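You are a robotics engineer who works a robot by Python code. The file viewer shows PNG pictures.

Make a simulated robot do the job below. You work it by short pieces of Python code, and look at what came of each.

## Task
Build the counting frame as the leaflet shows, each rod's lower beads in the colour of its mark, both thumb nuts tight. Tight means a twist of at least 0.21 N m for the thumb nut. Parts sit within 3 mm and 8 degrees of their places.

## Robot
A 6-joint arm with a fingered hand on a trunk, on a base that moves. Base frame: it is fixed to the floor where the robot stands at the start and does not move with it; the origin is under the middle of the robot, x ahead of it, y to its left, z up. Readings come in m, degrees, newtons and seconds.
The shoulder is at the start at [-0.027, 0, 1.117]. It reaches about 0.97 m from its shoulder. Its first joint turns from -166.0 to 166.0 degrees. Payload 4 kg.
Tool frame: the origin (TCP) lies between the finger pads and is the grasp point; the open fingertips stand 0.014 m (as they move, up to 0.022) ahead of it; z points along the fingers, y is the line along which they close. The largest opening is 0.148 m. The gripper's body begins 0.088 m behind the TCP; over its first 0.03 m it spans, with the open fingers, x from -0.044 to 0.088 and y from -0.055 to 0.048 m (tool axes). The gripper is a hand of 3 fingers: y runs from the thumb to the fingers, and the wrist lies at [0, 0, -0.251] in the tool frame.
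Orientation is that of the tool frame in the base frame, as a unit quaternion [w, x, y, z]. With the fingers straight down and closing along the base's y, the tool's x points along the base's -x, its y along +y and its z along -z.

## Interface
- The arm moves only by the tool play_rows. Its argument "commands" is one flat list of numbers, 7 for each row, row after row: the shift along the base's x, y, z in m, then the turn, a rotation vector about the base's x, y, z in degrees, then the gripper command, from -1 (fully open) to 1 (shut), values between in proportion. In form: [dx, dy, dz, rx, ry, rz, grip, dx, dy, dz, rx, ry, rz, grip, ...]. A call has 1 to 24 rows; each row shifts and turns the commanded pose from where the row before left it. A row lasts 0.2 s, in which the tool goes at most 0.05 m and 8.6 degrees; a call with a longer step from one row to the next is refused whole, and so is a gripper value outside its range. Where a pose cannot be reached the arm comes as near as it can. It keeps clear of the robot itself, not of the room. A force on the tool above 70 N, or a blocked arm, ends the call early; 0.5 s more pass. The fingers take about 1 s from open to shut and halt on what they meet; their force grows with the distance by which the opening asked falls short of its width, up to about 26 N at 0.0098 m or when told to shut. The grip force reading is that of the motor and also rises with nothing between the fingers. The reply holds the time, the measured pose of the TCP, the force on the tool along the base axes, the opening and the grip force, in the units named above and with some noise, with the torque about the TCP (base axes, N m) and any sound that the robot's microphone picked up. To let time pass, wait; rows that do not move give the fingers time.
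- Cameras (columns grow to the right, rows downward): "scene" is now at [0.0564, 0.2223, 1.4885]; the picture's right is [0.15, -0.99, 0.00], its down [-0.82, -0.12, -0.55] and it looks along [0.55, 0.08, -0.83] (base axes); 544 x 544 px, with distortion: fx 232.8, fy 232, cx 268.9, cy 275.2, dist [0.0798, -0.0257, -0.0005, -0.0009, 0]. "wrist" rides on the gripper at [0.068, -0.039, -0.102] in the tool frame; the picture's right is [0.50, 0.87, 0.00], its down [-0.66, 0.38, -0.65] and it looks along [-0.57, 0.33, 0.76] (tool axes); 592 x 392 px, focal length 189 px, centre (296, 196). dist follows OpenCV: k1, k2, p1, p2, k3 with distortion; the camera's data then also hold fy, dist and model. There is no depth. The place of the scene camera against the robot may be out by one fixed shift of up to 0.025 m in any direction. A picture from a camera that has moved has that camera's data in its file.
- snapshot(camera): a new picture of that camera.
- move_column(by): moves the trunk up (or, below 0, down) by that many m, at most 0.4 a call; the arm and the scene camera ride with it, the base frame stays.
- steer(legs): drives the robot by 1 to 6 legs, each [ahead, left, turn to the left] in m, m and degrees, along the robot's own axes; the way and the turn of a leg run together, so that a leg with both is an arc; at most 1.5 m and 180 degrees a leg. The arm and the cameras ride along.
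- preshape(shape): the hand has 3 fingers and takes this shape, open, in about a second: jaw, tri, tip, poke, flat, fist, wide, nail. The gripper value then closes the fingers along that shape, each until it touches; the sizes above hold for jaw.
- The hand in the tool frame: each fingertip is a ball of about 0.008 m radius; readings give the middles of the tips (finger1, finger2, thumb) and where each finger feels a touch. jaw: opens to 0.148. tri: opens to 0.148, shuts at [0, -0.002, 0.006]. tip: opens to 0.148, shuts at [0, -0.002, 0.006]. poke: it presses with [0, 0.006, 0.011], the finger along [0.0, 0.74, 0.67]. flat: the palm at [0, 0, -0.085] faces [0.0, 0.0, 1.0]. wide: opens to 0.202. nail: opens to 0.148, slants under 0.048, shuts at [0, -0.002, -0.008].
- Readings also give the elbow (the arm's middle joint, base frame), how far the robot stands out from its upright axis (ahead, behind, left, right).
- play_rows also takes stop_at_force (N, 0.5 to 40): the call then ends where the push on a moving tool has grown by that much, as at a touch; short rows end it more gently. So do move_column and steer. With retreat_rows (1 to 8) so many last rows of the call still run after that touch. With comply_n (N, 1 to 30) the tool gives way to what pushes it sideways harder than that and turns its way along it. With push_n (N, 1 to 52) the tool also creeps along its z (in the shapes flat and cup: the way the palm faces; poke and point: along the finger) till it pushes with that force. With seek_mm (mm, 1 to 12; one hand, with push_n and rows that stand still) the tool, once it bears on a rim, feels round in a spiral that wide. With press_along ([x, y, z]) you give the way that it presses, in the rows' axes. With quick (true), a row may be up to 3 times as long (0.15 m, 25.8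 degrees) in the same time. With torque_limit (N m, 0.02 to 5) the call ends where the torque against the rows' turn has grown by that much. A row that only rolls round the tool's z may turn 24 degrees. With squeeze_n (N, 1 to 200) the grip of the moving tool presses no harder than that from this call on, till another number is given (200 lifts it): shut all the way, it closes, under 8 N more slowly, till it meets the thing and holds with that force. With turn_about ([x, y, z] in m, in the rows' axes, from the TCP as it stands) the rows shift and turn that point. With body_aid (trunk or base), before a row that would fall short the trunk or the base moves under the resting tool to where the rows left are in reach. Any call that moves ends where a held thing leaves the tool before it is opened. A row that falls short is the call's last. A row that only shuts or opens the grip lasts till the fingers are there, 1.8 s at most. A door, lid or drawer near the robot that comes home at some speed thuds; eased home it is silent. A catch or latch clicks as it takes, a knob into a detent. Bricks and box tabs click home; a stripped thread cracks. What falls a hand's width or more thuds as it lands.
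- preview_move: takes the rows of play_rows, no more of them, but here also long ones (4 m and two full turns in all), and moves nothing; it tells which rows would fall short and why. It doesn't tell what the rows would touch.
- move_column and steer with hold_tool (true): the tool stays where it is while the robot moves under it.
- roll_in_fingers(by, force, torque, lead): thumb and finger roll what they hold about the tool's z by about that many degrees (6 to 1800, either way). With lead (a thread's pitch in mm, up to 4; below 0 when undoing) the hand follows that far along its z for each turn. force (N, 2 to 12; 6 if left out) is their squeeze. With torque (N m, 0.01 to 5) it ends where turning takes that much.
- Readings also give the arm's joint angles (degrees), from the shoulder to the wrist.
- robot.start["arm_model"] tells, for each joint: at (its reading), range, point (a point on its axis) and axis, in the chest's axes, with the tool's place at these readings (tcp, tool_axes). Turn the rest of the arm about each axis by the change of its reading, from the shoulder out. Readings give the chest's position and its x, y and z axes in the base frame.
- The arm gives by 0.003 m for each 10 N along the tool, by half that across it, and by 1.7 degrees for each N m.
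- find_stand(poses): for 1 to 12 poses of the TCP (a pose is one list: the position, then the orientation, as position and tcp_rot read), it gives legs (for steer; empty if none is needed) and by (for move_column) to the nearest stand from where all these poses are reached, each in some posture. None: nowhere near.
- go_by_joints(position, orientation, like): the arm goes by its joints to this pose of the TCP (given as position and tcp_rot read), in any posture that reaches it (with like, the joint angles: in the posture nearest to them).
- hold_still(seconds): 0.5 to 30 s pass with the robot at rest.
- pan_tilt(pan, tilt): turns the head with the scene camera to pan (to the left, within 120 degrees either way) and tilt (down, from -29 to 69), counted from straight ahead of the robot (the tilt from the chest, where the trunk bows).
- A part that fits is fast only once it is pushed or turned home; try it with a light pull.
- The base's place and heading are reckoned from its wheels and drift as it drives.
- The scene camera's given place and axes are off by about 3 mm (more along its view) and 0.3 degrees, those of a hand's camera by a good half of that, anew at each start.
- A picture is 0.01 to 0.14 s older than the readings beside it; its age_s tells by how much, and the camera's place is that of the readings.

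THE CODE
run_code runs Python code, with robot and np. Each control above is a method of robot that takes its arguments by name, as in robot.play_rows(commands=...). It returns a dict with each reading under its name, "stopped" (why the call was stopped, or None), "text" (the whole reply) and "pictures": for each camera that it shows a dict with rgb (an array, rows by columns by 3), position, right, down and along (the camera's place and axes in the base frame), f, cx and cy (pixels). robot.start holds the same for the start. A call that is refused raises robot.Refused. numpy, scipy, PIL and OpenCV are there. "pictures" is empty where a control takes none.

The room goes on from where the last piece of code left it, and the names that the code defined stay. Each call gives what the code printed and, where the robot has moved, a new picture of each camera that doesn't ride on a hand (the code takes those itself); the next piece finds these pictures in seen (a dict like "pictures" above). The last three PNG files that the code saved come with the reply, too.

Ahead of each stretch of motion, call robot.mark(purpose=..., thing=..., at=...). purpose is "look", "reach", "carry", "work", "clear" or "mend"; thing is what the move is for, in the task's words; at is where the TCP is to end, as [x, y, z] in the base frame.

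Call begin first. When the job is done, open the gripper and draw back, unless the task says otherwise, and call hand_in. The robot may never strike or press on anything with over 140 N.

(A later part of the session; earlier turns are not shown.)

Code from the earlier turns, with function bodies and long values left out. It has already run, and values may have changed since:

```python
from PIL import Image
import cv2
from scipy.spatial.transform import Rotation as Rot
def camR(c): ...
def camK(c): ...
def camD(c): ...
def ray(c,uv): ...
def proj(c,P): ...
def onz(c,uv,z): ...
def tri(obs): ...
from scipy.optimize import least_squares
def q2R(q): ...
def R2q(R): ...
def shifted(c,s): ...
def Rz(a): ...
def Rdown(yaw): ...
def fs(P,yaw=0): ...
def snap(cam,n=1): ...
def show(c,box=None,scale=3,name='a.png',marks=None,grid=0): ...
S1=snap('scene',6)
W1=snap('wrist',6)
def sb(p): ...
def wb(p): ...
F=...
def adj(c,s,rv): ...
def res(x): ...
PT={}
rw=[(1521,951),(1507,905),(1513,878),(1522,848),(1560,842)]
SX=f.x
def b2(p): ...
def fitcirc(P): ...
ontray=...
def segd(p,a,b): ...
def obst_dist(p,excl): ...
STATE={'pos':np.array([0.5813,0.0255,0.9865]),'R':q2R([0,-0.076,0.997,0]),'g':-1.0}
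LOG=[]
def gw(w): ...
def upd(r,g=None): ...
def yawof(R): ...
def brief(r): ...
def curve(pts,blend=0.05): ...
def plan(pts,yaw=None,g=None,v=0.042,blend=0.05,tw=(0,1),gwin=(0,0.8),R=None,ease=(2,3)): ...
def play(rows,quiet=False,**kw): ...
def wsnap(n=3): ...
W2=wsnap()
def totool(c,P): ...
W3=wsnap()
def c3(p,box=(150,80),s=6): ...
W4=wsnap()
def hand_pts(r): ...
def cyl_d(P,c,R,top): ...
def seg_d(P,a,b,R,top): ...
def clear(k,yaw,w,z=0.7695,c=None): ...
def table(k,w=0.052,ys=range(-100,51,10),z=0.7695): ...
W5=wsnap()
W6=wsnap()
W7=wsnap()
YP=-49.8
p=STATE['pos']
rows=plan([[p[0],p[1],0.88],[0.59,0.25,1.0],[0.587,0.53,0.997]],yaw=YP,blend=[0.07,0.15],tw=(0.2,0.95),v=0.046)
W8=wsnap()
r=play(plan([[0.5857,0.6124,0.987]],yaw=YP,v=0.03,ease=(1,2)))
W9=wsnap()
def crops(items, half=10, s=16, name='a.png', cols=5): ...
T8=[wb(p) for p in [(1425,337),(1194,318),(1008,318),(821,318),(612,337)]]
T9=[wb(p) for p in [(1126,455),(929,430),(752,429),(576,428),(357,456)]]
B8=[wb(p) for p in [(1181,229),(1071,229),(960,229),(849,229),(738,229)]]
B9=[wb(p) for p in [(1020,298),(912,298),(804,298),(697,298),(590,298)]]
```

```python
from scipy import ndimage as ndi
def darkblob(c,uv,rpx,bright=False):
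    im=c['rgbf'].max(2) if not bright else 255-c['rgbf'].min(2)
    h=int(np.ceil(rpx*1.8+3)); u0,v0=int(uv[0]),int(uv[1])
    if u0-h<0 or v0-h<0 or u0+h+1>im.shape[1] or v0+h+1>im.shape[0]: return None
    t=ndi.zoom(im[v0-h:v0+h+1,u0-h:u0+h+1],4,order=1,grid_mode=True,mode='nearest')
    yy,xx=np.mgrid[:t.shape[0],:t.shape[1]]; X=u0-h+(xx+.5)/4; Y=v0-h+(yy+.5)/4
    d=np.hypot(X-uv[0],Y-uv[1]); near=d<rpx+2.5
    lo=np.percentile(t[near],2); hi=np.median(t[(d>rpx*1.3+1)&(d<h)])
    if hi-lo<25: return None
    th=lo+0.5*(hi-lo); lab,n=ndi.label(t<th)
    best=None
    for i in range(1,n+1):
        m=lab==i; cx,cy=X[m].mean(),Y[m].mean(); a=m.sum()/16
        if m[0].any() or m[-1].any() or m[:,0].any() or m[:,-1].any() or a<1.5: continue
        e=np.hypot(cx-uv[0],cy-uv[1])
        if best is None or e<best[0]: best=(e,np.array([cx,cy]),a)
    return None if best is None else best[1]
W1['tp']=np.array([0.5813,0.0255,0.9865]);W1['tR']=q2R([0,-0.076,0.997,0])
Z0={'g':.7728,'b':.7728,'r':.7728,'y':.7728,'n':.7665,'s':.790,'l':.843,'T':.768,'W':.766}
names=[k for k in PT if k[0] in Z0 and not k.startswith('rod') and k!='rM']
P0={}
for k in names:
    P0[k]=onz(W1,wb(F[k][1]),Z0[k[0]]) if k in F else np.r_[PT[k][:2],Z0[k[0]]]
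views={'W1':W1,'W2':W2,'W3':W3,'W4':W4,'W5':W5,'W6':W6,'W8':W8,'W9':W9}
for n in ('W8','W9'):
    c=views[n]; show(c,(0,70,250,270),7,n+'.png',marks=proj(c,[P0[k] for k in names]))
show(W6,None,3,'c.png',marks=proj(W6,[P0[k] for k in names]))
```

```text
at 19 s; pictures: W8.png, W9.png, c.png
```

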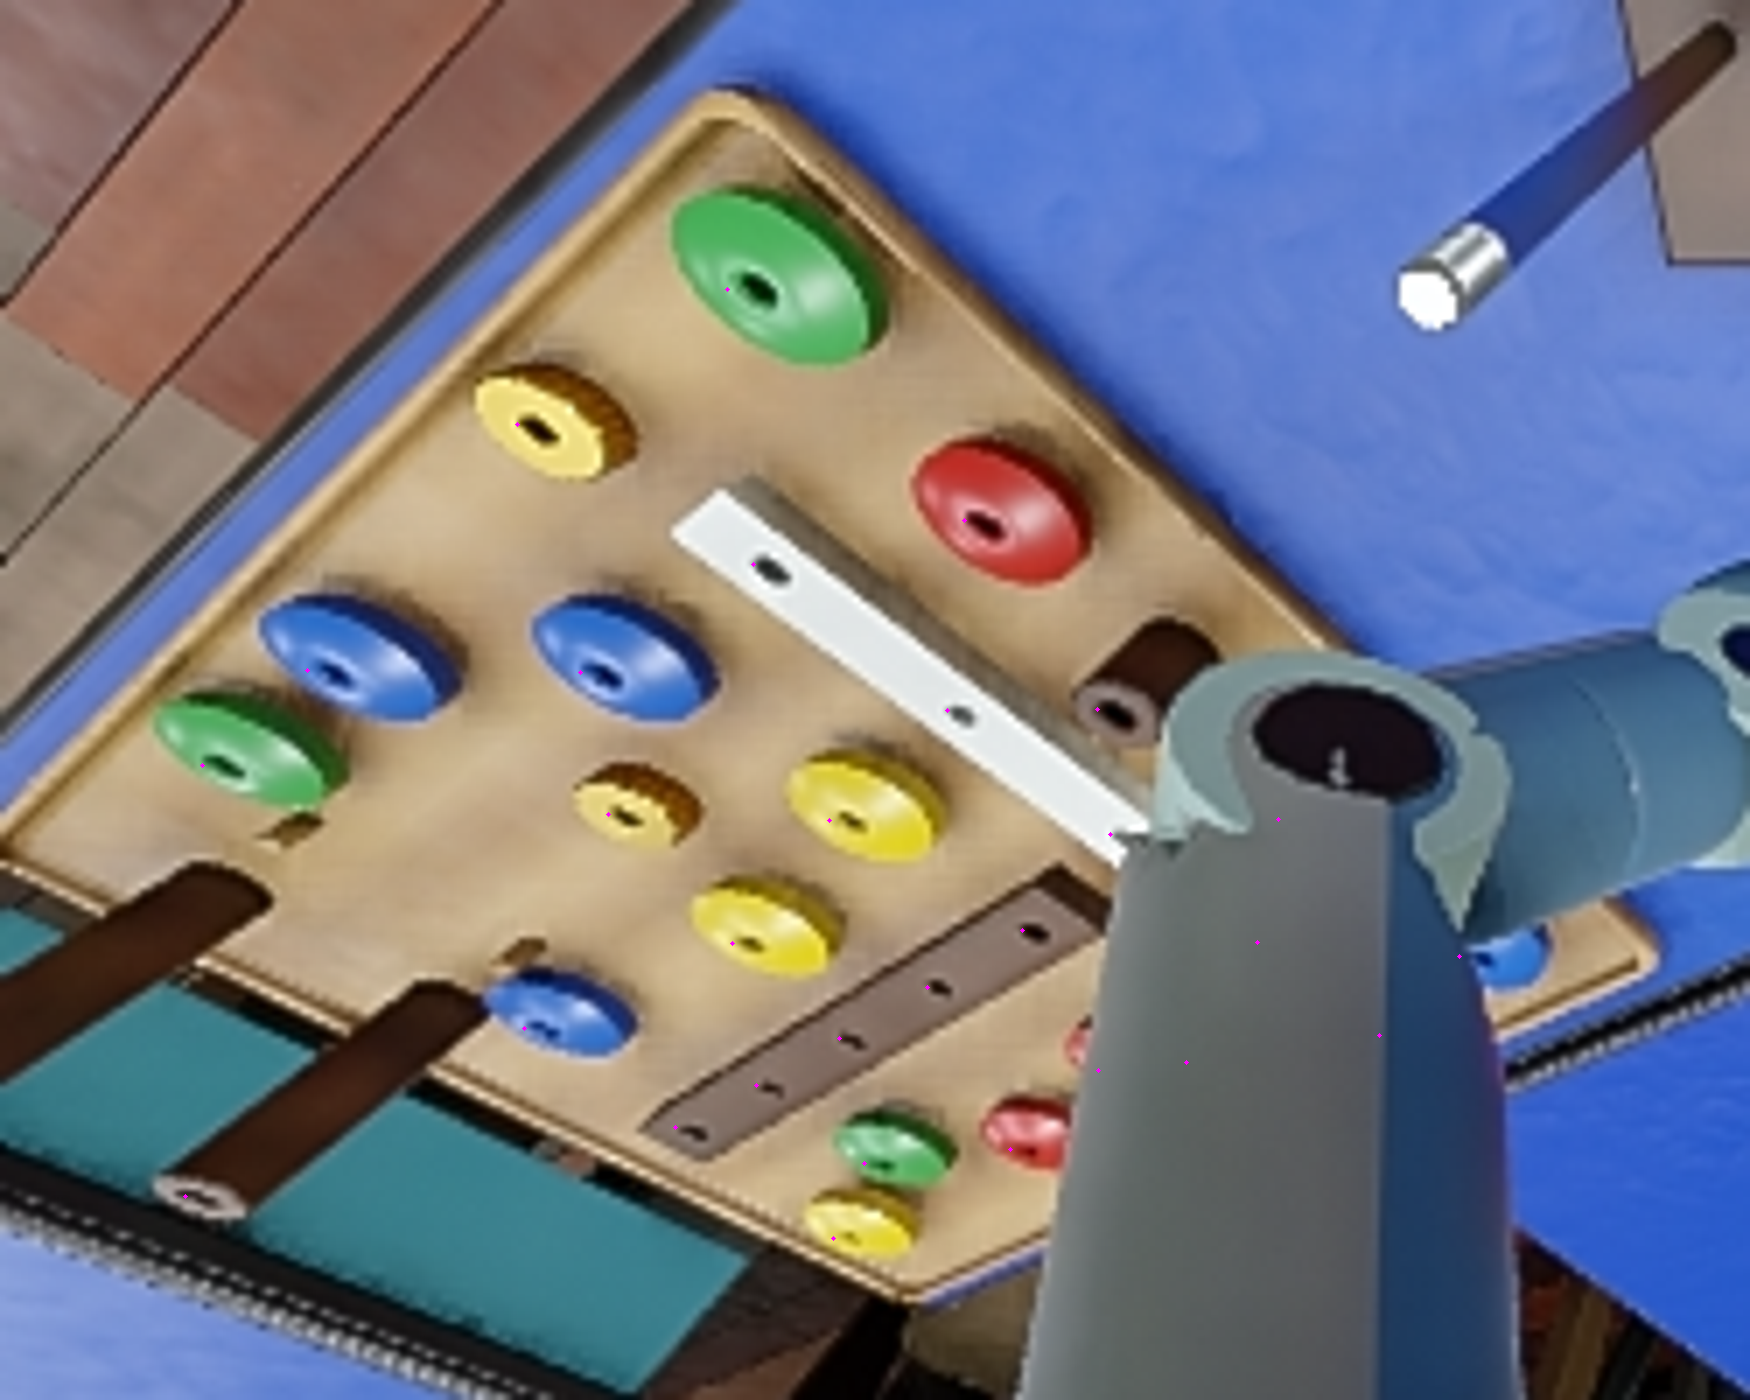

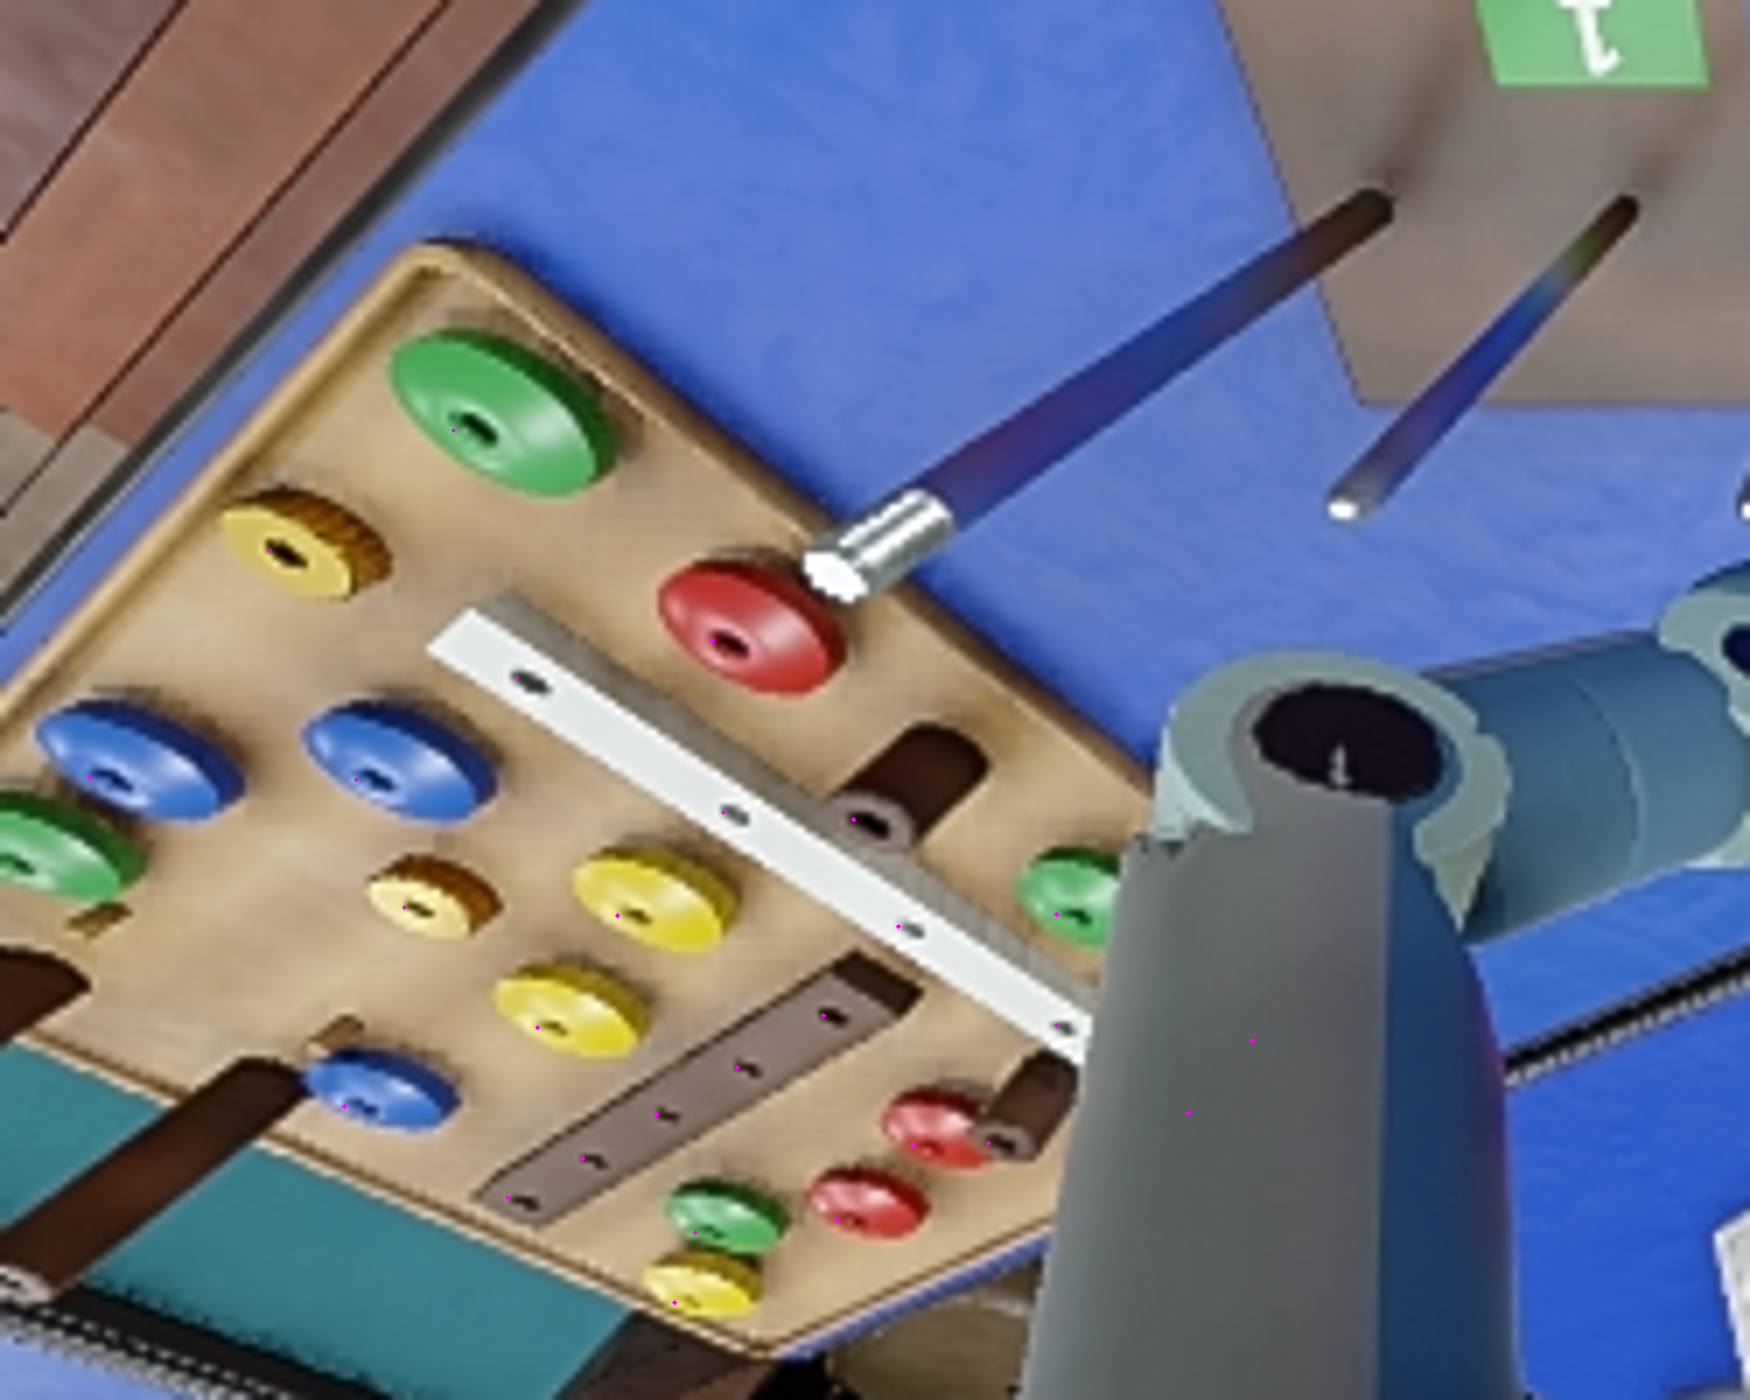

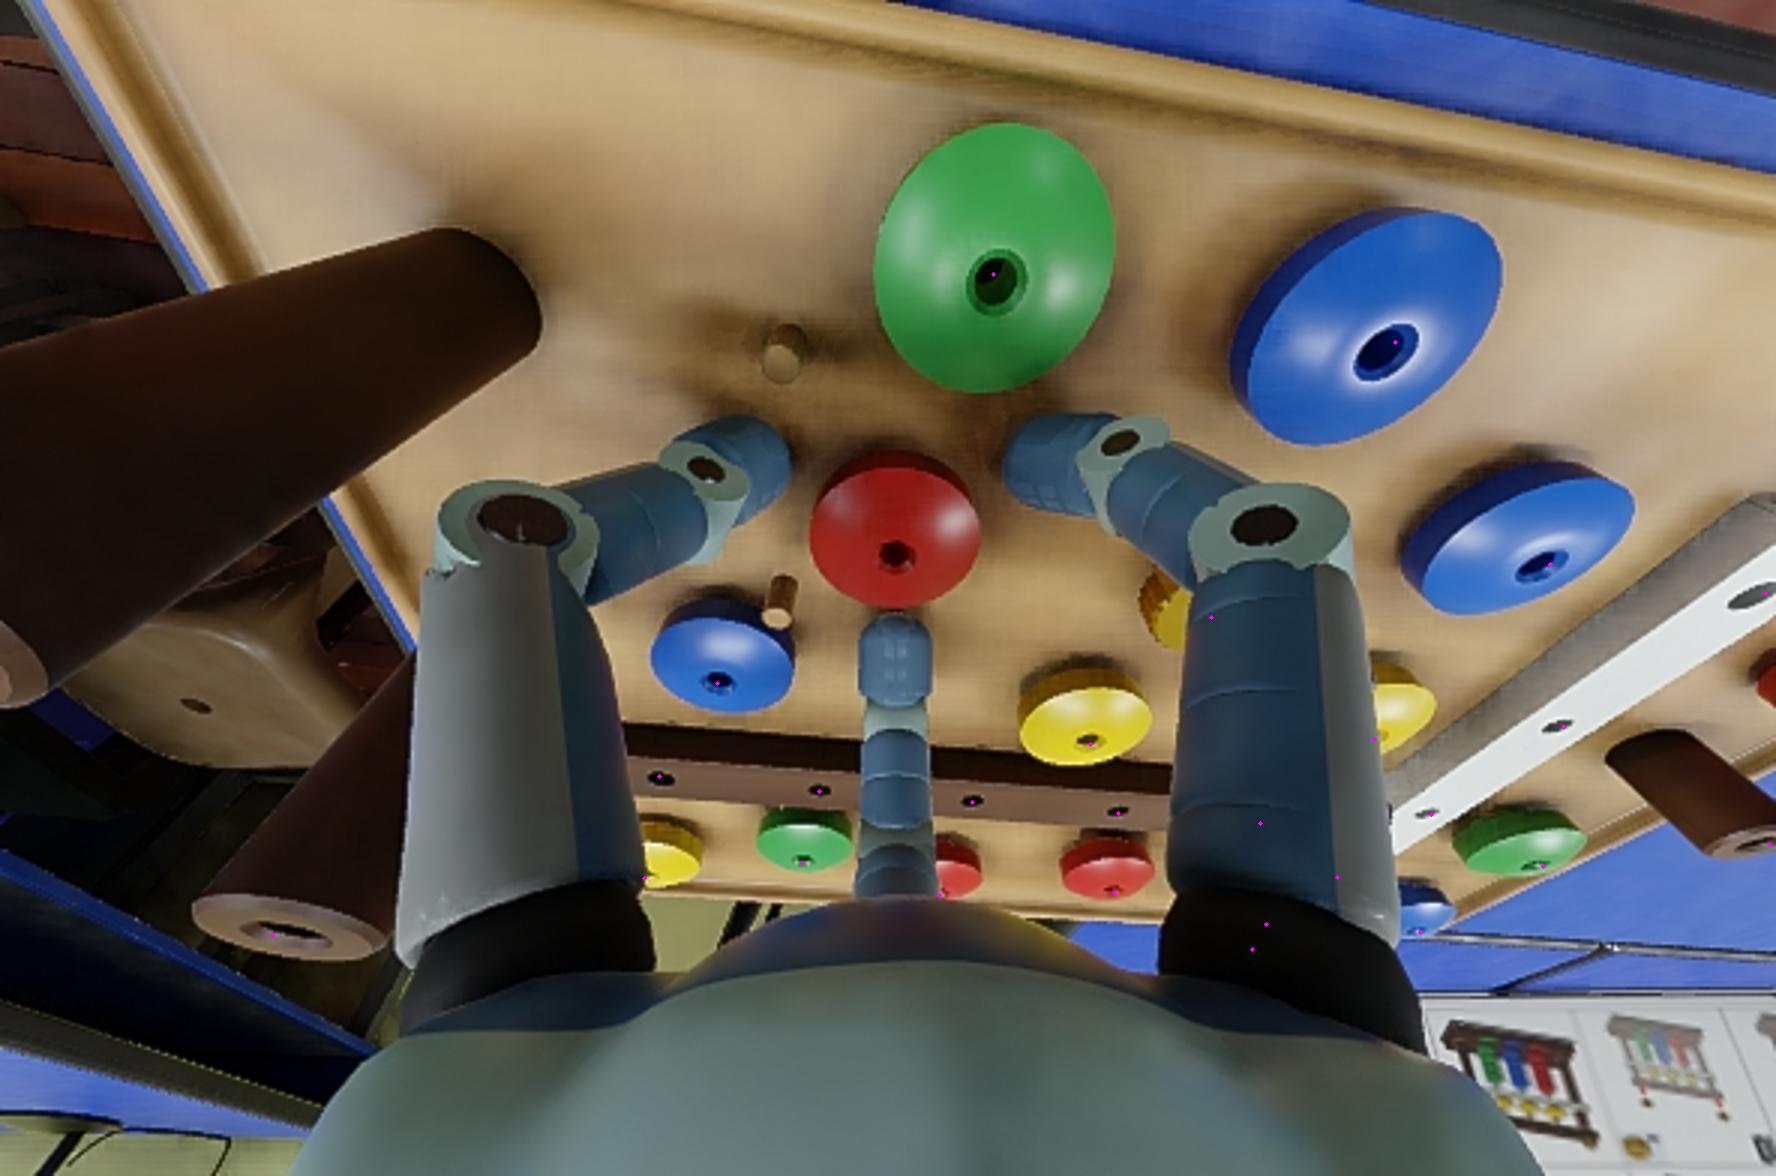

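```python
CAL=np.zeros(7)   # shift in camera axes (3), turn in camera axes (3), focal scale
def cal(c,x=None,e=None):
    x=CAL if x is None else x
    R=camR(c); d=dict(c)
    d['position']=np.array(c['position'])+R.T@x[:3]
    R2=Rot.from_rotvec(x[3:6]).as_matrix().T@R
    if e is not None:
        d['position']=d['position']+e[:3]; R2=R2@Rot.from_rotvec(e[3:]).as_matrix().T
    d['right'],d['down'],d['along']=R2; d['f']=c['f']*(1+x[6]); return d
def fproj(c,P):
    q=(np.atleast_2d(P)-c['position'])@np.array([c['right'],c['down'],c['along']]).T
    return np.c_[c['cx']+c['f']*q[:,0]/q[:,2],c['cy']+c['f']*q[:,1]/q[:,2]]
def fingermask(c,uv):
    u,v=uv
    return (v>165 and (130<u<222 or 380<u<470)) or v>295 or (283<u<314 and v>198) or (135<v<200 and (180<u<270 or 325<u<400))
def detect(c,k,P,off=(0,0)):
    cc=cal(c); uv=fproj(cc,P)[0]+off
    if fingermask(c,uv): return None
    dist=(P-cc['position'])@cc['along']
    if dist<0.03: return None
    b=darkblob(c,uv,0.0045*189/dist)
    return b if b is not None and np.linalg.norm(b-uv)<4.5 else None
OBS=[]
for n,c in views.items():
    for k in names:
        b=detect(c,k,P0[k],(2.3,0.2) if n in('W8','W9') else (0,0))
        if b is not None: OBS.append((n,k,b))
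RODOBS=[]
T8[4]=T8[4]+[0,0.4];T9[4]=T9[4]+[0.2,0.3];T8[0]=T8[0]+[0.2,0.4];T9[1]=T9[1]+[0,-0.2];T9[3]=T9[3]+[-0.2,0.1]
for i in range(5):
    if i>0: RODOBS.append(('W9','rod%d'%(i+1),T9[i]))
    RODOBS+=[('W8','rod%d'%(i+1),T8[i]),('W8','foot%d'%(i+1),B8[i]),('W9','foot%d'%(i+1),B9[i]+[0,0.5]),('W1','rod%d'%(i+1),wb(rw[i]))]
    P0['rod%d'%(i+1)]=tri([(W8,T8[i]),(W9,T9[i])])[0];P0['foot%d'%(i+1)]=tri([(W8,B8[i]),(W9,B9[i])])[0]
for i,p in enumerate([(462,662),(492,599),(530,535),(573,452),(621,355)]): RODOBS.append(('W2','foot%d'%(i+1),np.array([460,250])+np.array(p)/9))
def BA(OBS,views,P0,sp=0.0003,sr=0.001,sf=0.005):
    cnt={}
    for n,k,b in OBS: cnt[k]=cnt.get(k,0)+1
    ks=[k for k in cnt if cnt[k]>1]; O=[o for o in OBS if o[1] in ks]; vs=sorted(set(o[0] for o in O))
    byv={n:([ks.index(o[1]) for o in O if o[0]==n],np.array([o[2] for o in O if o[0]==n])) for n in vs}
    def un(x): return x[:7],x[7:7+6*len(vs)].reshape(-1,6),x[7+6*len(vs):].reshape(-1,3)
    def res(x):
        a,E,P=un(x); out=[]
        for j,n in enumerate(vs):
            idx,uv=byv[n]; out.append((fproj(cal(views[n],a,E[j]),P[idx])-uv).ravel()/0.35)
        return np.concatenate(out+[(E[:,:3]/sp).ravel(),(E[:,3:]/sr).ravel(),a[:3]/0.002,a[3:6]/0.005,a[6:]/sf])
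    f=least_squares(res,np.r_[CAL,np.zeros(6*len(vs)),np.array([P0[k] for k in ks]).ravel()],loss='soft_l1',x_scale=0.001)
    a,E,P=un(f.x); m=2*len(O)
    print('n',len(O),'rms px',np.sqrt(np.mean(f.fun[:m]**2))*0.35,'median',np.median(abs(f.fun[:m]))*.35)
    return a,dict(zip(vs,E)),dict(zip(ks,P))
a,E,P=BA(OBS+RODOBS,views,P0)
print(a[:3]*1000,np.degrees(a[3:6]),a[6])
for n in E: print(n,np.round(E[n][:3]*1000,2),np.round(np.degrees(E[n][3:]),3))
for k in P: print(k,P[k])
```

```text
n 136 rms px 0.1284604942262045 median 0.0609992229979639
[-2.5729  0.0089  0.0295] [-0.0376 -0.0757  0.0043] 0.002978185239782466
W1 [-0.05  0.03  0.09] [0.015 0.001 0.034]
W2 [ 0.16  0.1  -0.12] [ 0.004  0.01  -0.045]
W3 [-0.04 -0.1   0.22] [-0.004 -0.058  0.001]
W4 [-0.03 -0.04 -0.29] [-0.017  0.021 -0.024]
W5 [ 0.33  0.08 -0.39] [ 0.001  0.022 -0.061]
W6 [-0.34 -0.06  1.06] [ 0.015 -0.017  0.044]
W8 [-0.35 -0.08  0.1 ] [-0.023  0.049  0.036]
W9 [ 0.28  0.06 -0.1 ] [ 0.013 -0.034  0.002]
gFR [ 0.5434 -0.0601  0.7708]
bF [0.5339 0.0092 0.7707]
bM [0.5607 0.0825 0.7706]
nM [0.6008 0.0269 0.7653]
nF [0.5046 0.1344 0.7657]
yM [0.6523 0.0196 0.7705]
yL [0.6252 0.1003 0.7705]
rB1 [0.7466 0.0857 0.7709]
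lB [ 0.642  -0.1406  0.8426]
T1 [0.6836 0.1108 0.7671]
T2 [0.6932 0.0564 0.7671]
T4 [ 0.7119 -0.0521  0.7669]
W1 [0.554  0.153  0.7655]
W4 [0.7172 0.1797 0.7652]
bR [ 0.6578 -0.0924  0.7702]
rB2 [0.7716 0.0149 0.7709]
sB [0.7447 0.1463 0.7869]
T3 [0.7022 0.0022 0.7671]
W3 [0.6636 0.1719 0.7646]
gFL [0.4993 0.2261 0.771 ]
rL [0.5636 0.2259 0.7712]
gL [0.675  0.2352 0.7706]
gB [ 0.7591 -0.0479  0.7703]
sL [0.6167 0.2301 0.7892]
W2 [0.6084 0.1617 0.7653]
T5 [ 0.7213 -0.1064  0.767 ]
rod1 [0.6085 0.6721 0.9416]
foot1 [0.6086 0.672  0.774 ]
rod2 [0.5899 0.6208 0.9232]
foot2 [0.59   0.6208 0.7735]
rod3 [0.5712 0.5692 0.923 ]
foot3 [0.5711 0.5692 0.7742]
rod4 [0.5522 0.5177 0.9233]
foot4 [0.5523 0.5179 0.7738]
rod5 [0.5334 0.4664 0.9417]
foot5 [0.5336 0.4664 0.7733]
at 19 s; pictures: none, as the robot has not moved
```

```python
CAL=a.copy()
for k in P:
    PT[k]=P[k].copy()
# parts seen only once or only by the scene camera
for k in ('bL','W5'): PT[k]=onz(cal(W1,e=E['W1']),wb(F[k][1]),0.7706 if k=='bL' else 0.7653)
PT['sB']=onz(cal(W1,e=E['W1']),wb(F['sB'][1]),0.7892)
print(PT['bL'],PT['W5'],PT['sB'])
ZB=0.7706
def ontool(c,uv,zt):
    cc=cal(c); o=c['tR'].T@(cc['position']-c['tp']); d=c['tR'].T@ray(cc,uv); return o+d*(zt-o[2])/d[2]
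for c in (W7,W8,W9):
    b=darkblob(c,(298,185.5),5); print(b,ontool(c,b,-0.0005),c['tR'].T@(cal(c)['position']-c['tp']))
import re
def touches(r):
    m=re.search(r'touch: (.*)',r['text'])
    if not m: return None
    return eval(m.group(1).replace('-,','None,').replace(' -]',' None]'))
print([fitcirc(touches(l)) for l in LOG[-3:]])
print([onz(cal(W9),T9[i],0.9232) for i in (1,2,3)])
# rescale scene camera against the refined points
ks=[k for k in F if k in PT]
f=least_squares(lambda x:np.r_[(proj(adj(S1,x[:3],x[3:]),[PT[k] for k in ks])-np.array([sb(F[k][0]) for k in ks])).ravel()],SX,loss='soft_l1',f_scale=0.3);SX=f.x;print(SX,np.abs(f.fun).mean())
S1c=adj(S1,SX[:3],SX[3:])
PT['yB']=onz(S1c,sb((1456,105)),ZB);PT['lF']=onz(S1c,sb((1740,325)),0.8426)
trayc=[onz(S1c,sb(p),0.763)[:2] for p in [(828,163),(1485,50),(1782,462),(965,630)]]
PT['peg1']=onz(cal(W6),wb((782,362)),0.764);PT['peg2']=onz(cal(W6),wb((777,617)),0.764)
print(PT['yB'],PT['lF'],trayc,PT['peg1'],PT['peg2'])
ontray.discard('rM')
```

```text
[0.7433 0.2492 0.7706] [0.771  0.1879 0.7653] [0.741  0.141  0.7892]
[298.2134 185.2323] [-0.0016 -0.0021 -0.0005] [ 0.0656 -0.0422 -0.1019]
[298.3833 185.6705] [-0.002  -0.0001 -0.0005] [ 0.0661 -0.0408 -0.1031]
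[298.5879 185.7506] [-0.0019 -0.0006 -0.0005] [ 0.0661 -0.0419 -0.1035]
[(array([-0.0005,  0.0003]), np.float64(0.019899670209677804)), (array([-0.0006,  0.0002]), np.float64(0.019166643487675012)), (array([-0.0006, -0.    ]), np.float64(0.019188093096866646))]
[array([0.5897, 0.6209, 0.9232]), array([0.5707, 0.5691, 0.9232]), array([0.5517, 0.5176, 0.9232])]
[-0.0055  0.0045 -0.0173 -0.001   0.0008  0.0033] 0.2617125185430234
[ 0.7935 -0.1077  0.7706] [ 0.5786 -0.1525  0.8426] [array([0.775 , 0.3002]), array([ 0.8462, -0.147 ]), array([ 0.5374, -0.2018]), array([0.4623, 0.2529])] [ 0.5686 -0.0914  0.764 ] [ 0.6343 -0.0812  0.764 ]
at 19 s; pictures: none, as the robot has not moved
```

```python
allv=[W1,W2,W3,W4,W5,W6,W7,W8,W9]
CT=np.mean([c['tR'].T@(np.array(c['position'])-c['tp']) for c in allv],0)
RT=Rot.from_matrix([camR(c)@c['tR'] for c in allv]).mean().as_matrix()   # camR = RT @ tR.T
print(CT,np.std([c['tR'].T@(np.array(c['position'])-c['tp']) for c in allv],0))
def wsnap(n=3):
    c=snap('wrist',n); R=camR(c).T@RT; c['tR']=R; c['tp']=np.array(c['position'])-R@CT
    c['dp']=c['tp']-STATE['pos']; return c
def retool(c):
    R=camR(c).T@RT; c['tR']=R; c['tp']=np.array(c['position'])-R@CT
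for c in allv: retool(c)
print(W7['tp'],W6['tp'],W9['tp'])
ZR=0.9232
def rodtip(c,i,z=None):
    P=PT['rod%d'%i]; cc=cal(c); uv=fproj(cc,P)[0]
    b=darkblob(c,uv,2.5 if i in (2,3,4) else 4.5,bright=True)
    return (None,None) if b is None else (onz(cc,b,P[2]),b)
for i in (2,3,4): print(rodtip(W9,i))
zt=W7['tp'][2]-ZB
hb=ontool(W9,darkblob(W9,(298,185.5),5),zt);print('zt',zt,hb)
tgt=PT['rod2'][:2]-(Rdown(YP)@np.r_[hb[:2],0.015])[:2]
print(tgt)
STATE['pos']=W9['tp'].copy();STATE['R']=W9['tR']
r=play(plan([[tgt[0],tgt[1],0.97],[tgt[0],tgt[1],0.946]],yaw=YP,v=0.02,blend=0.012,ease=(1,2)))
W10=wsnap();print(W10['tp'],W10['dp'],'hole bottom',W10['tp']+W10['tR']@np.r_[hb[:2],0.015])
cc=cal(W10)
show(W10,(220,70,380,220),8,'a.png',marks=fproj(cc,[np.r_[PT['rod2'][:2],z] for z in np.arange(0.774,0.924,0.01)]))
```

```text
[ 0.0678 -0.0398 -0.1032] [0.0007 0.0005 0.0008]
[ 0.6008 -0.0574  0.7689] [ 0.6008 -0.0573  0.769 ] [0.5864 0.612  0.9866]
(array([0.5894, 0.6208, 0.9232]), array([309.5465, 142.8695]))
(array([0.5708, 0.569 , 0.923 ]), array([250.6498, 142.9592]))
(array([0.5518, 0.5176, 0.9233]), array([191.8815, 142.8944]))
zt -0.001713330316641004 [-0.0008 -0.0014 -0.0017]
[0.5904 0.6223]
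t 19.7 pos [0.5882, 0.6215, 0.9439] yaw -50.1 z [0.001 0.002] F [-0.6, 0.4, -0.5] M [-0.02, 0.0, 0.02] w 0.0354 gf 10.3 stop None ['touch: [[0.0159, 0.0099, 0.0057], [-0.0165, 0.0098, 0.0057], [-0.0004, -0.0186, 0.0052]]', "joints allow a turn about the tool's z of: [160.0, -180.0]"]
[0.5897 0.6217 0.9456] [0.0015 0.0002 0.0017] hole bottom [0.5893 0.6202 0.9306]
at 20 s; pictures: scene, a.png
```

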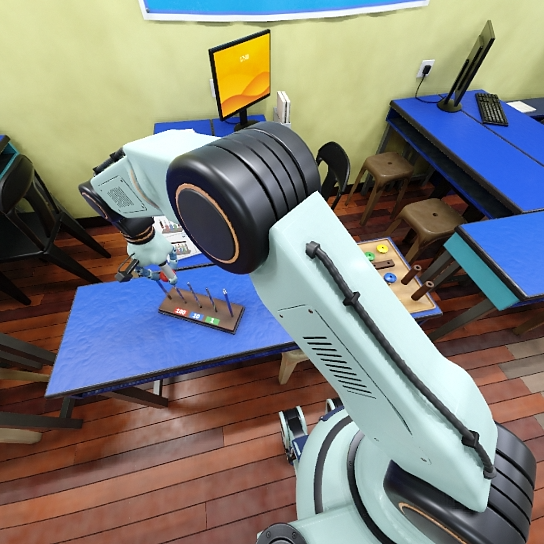

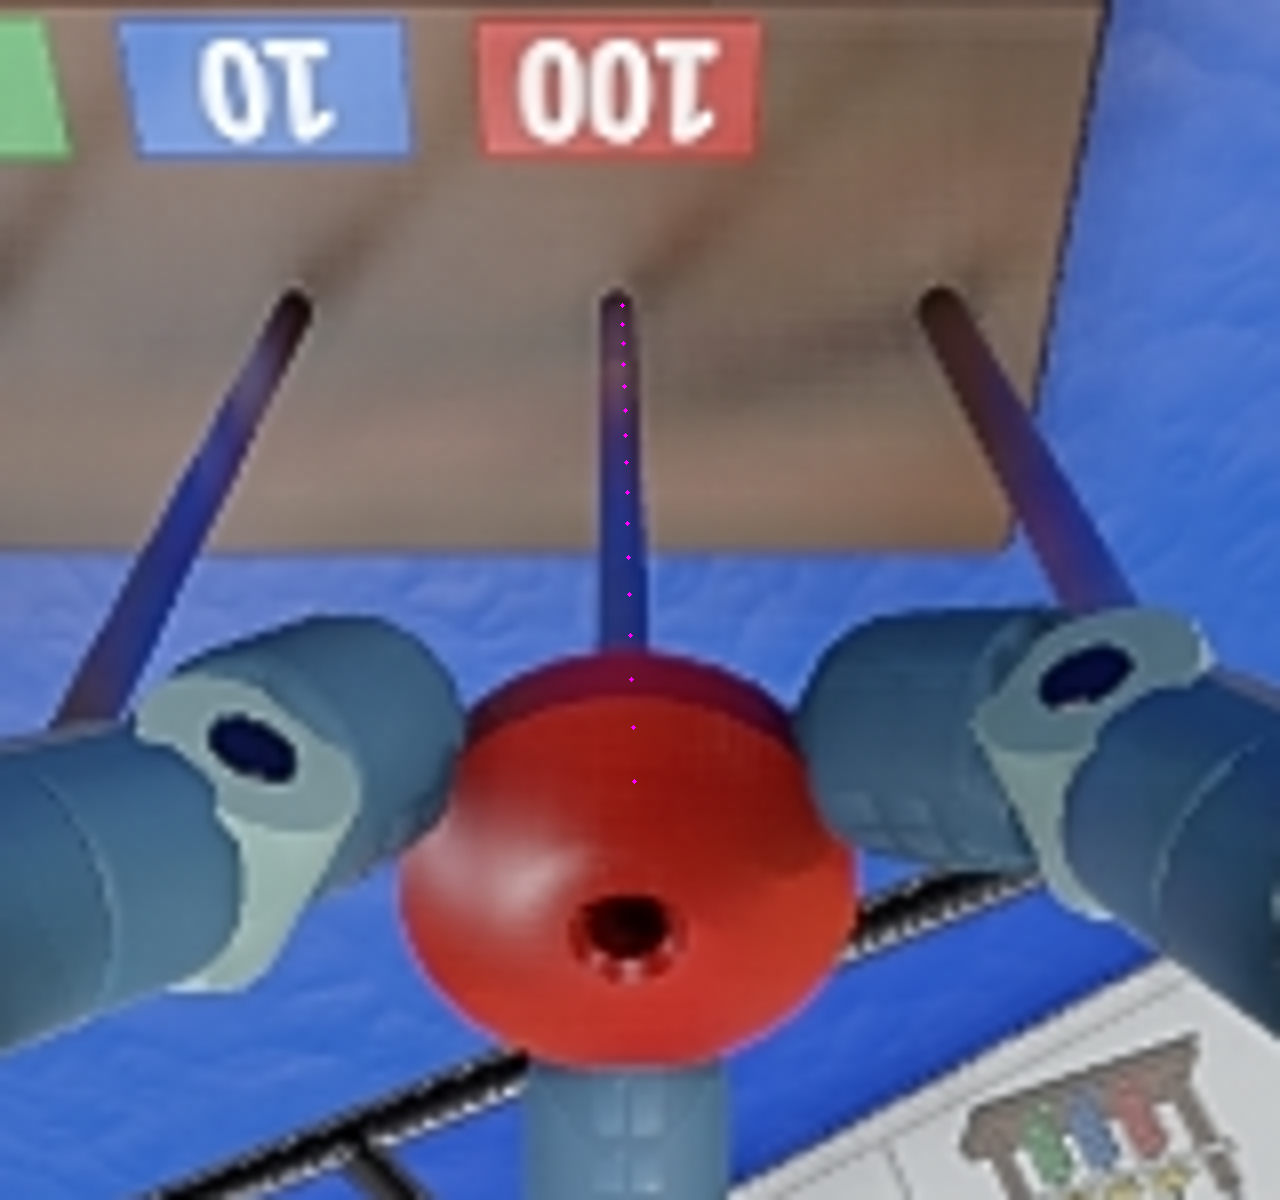

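```python
r=play([[0.0003,0,-0.005,0,0,0,1]]+[[0,0,-0.005,0,0,0,1]]*5,stop_at_force=3)
W11=wsnap();print(W11['tp'],W11['dp'])
show(W11,(220,90,380,240),8,'a.png')
```

```text
t 21.3 pos [0.5889, 0.6224, 0.9136] yaw -49.9 z [-0.001 -0.006] F [0.8, 0.8, 0.1] M [0.0, 0.0, -0.01] w 0.0354 gf 10.7 stop None ['touch: [[0.0162, 0.0102, 0.0063], [-0.0168, 0.0106, 0.0045], [0.0, -0.0194, 0.0052]]', "joints allow a turn about the tool's z of: [160.0, -180.0]"]
[0.5896 0.6229 0.9137] [0.0007 0.0005 0.0001]
at 21 s; pictures: scene, a.png
```

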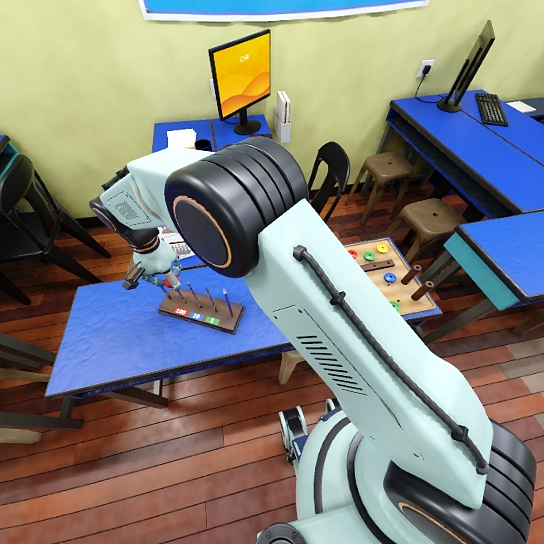

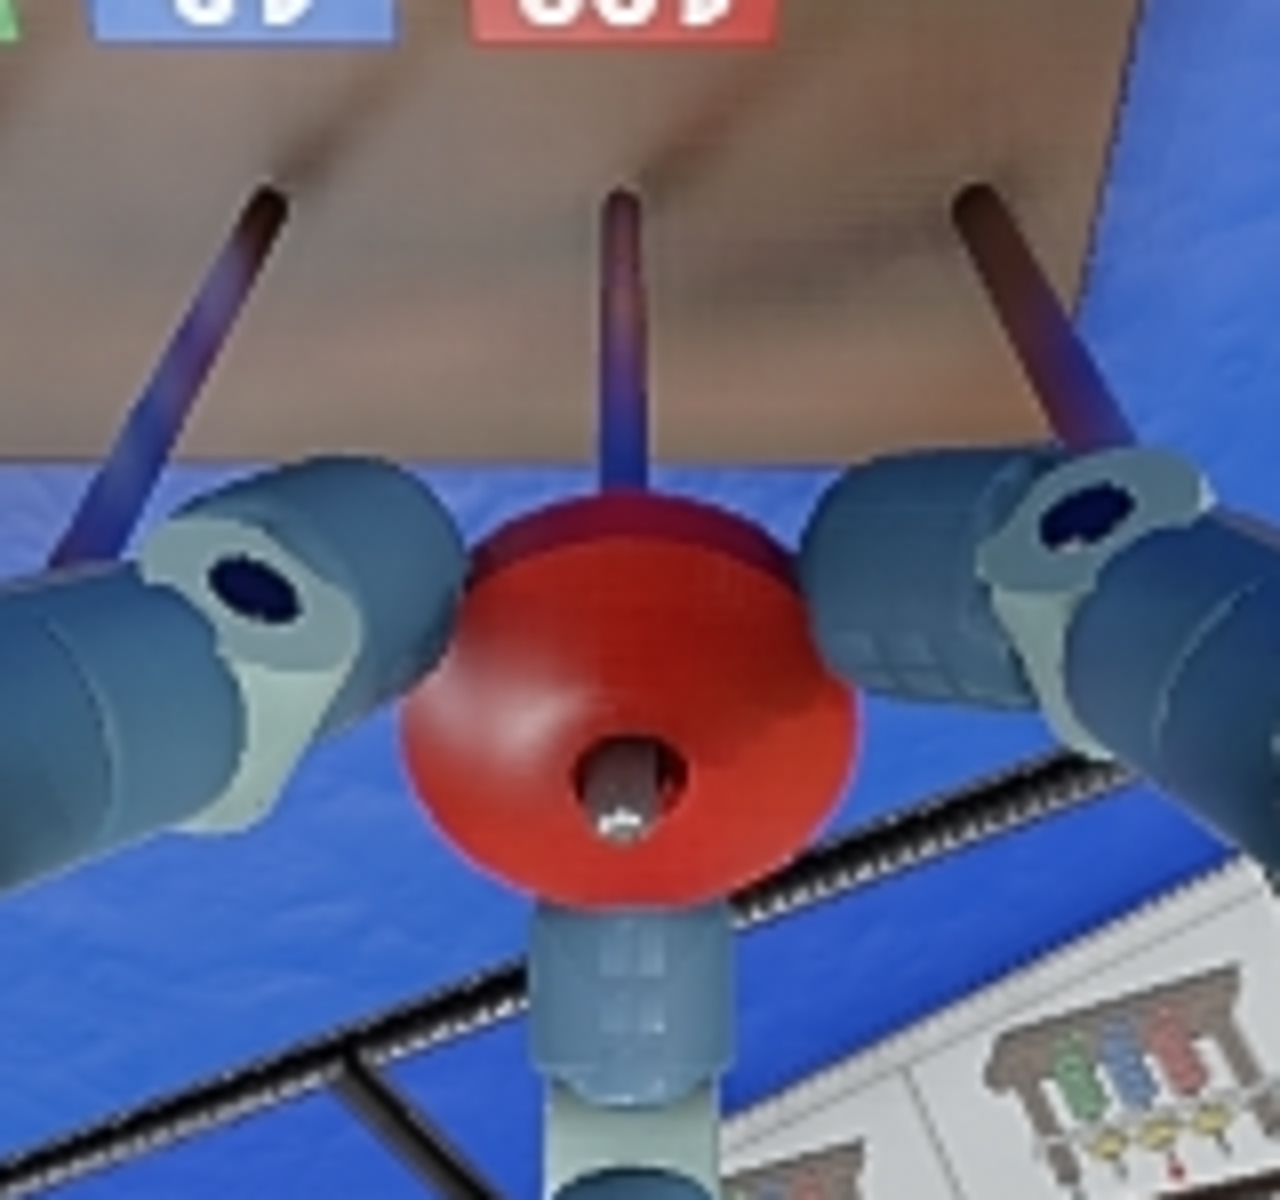

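```python
r=play([[-0.0002,-0.0006,-0.0105,0,0,0,1]]+[[0,0,-0.0105,0,0,0,1]]*4,stop_at_force=5)
W12=wsnap();print(W12['tp'])
show(W12,None,3,'a.png')
if not r['stopped']:
    robot.mark(purpose='clear',thing='red bead',at=[0.59,0.622,0.98])
    r=play([[0,0,0,0,0,0,gw(0.054)]]); print(r['text'])
    W13=wsnap();show(W13,(150,30,450,300),5,'b.png')
```

```text
t 23.9 pos [0.5892, 0.6216, 0.8628] yaw -49.9 z [ 0.002 -0.005] F [-1.1, 0.1, 0.0] M [0.04, 0.01, 0.04] w 0.0355 gf 10.5 stop None ['touch: [[0.0162, 0.0109, 0.0055], [-0.0167, 0.0107, 0.0066], [0.0003, -0.0192, 0.004]]', "joints allow a turn about the tool's z of: [160.0, -180.0]"]
[0.5888 0.6202 0.8623]
t 24.9 pos [0.5893, 0.6214, 0.8627] yaw -49.9 z [-0.001 -0.006] F [0.0, 0.1, -0.5] M [-0.04, -0.04, 0.01] w 0.0547 gf 0.1 stop None ['mean force: [-0.23, 0.14, -0.02]', "joints allow a turn about the tool's z of: [160.0, -180.0]"]
time_s: 24.9
position: [0.5893, 0.6214, 0.8627]
tcp_rot: [0.001, 0.422, 0.907, -0.003]
force: [0.0, 0.1, -0.5]
mean force: [-0.23, 0.14, -0.02]
moment: [-0.04, -0.04, 0.01]
width: 0.0547
gripper_force: 0.1
shape: jaw
fingertips: [[0.0299, 0.0172, 0.0055], [-0.0296, 0.0188, 0.0063], [-0.0003, -0.035, 0.006]]
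joint angles: [-39.3, 49.4, 0.0, 72.5, -6.7, 52.2, 11.8]
elbow: [0.4004, 0.3925, 1.2956]
joints allow a turn about the tool's z of: [160.0, -180.0]
trunk travel left (down, up): [-0.267, 0.05]
robot x, y, heading: [0.196, 0.1634, 8.7]
stands out: [0.527, 0.283, 0.465, 0.26]
chest position: [0.138, 0.1538, 1.1211]
chest axes: [[0.9787, 0.1501, -0.14], [-0.1515, 0.9884, 0.0], [0.1384, 0.0212, 0.9902]]
head pan, tilt: [-12.0, 56.0]
at 25 s; pictures: scene, a.png, b.png
```

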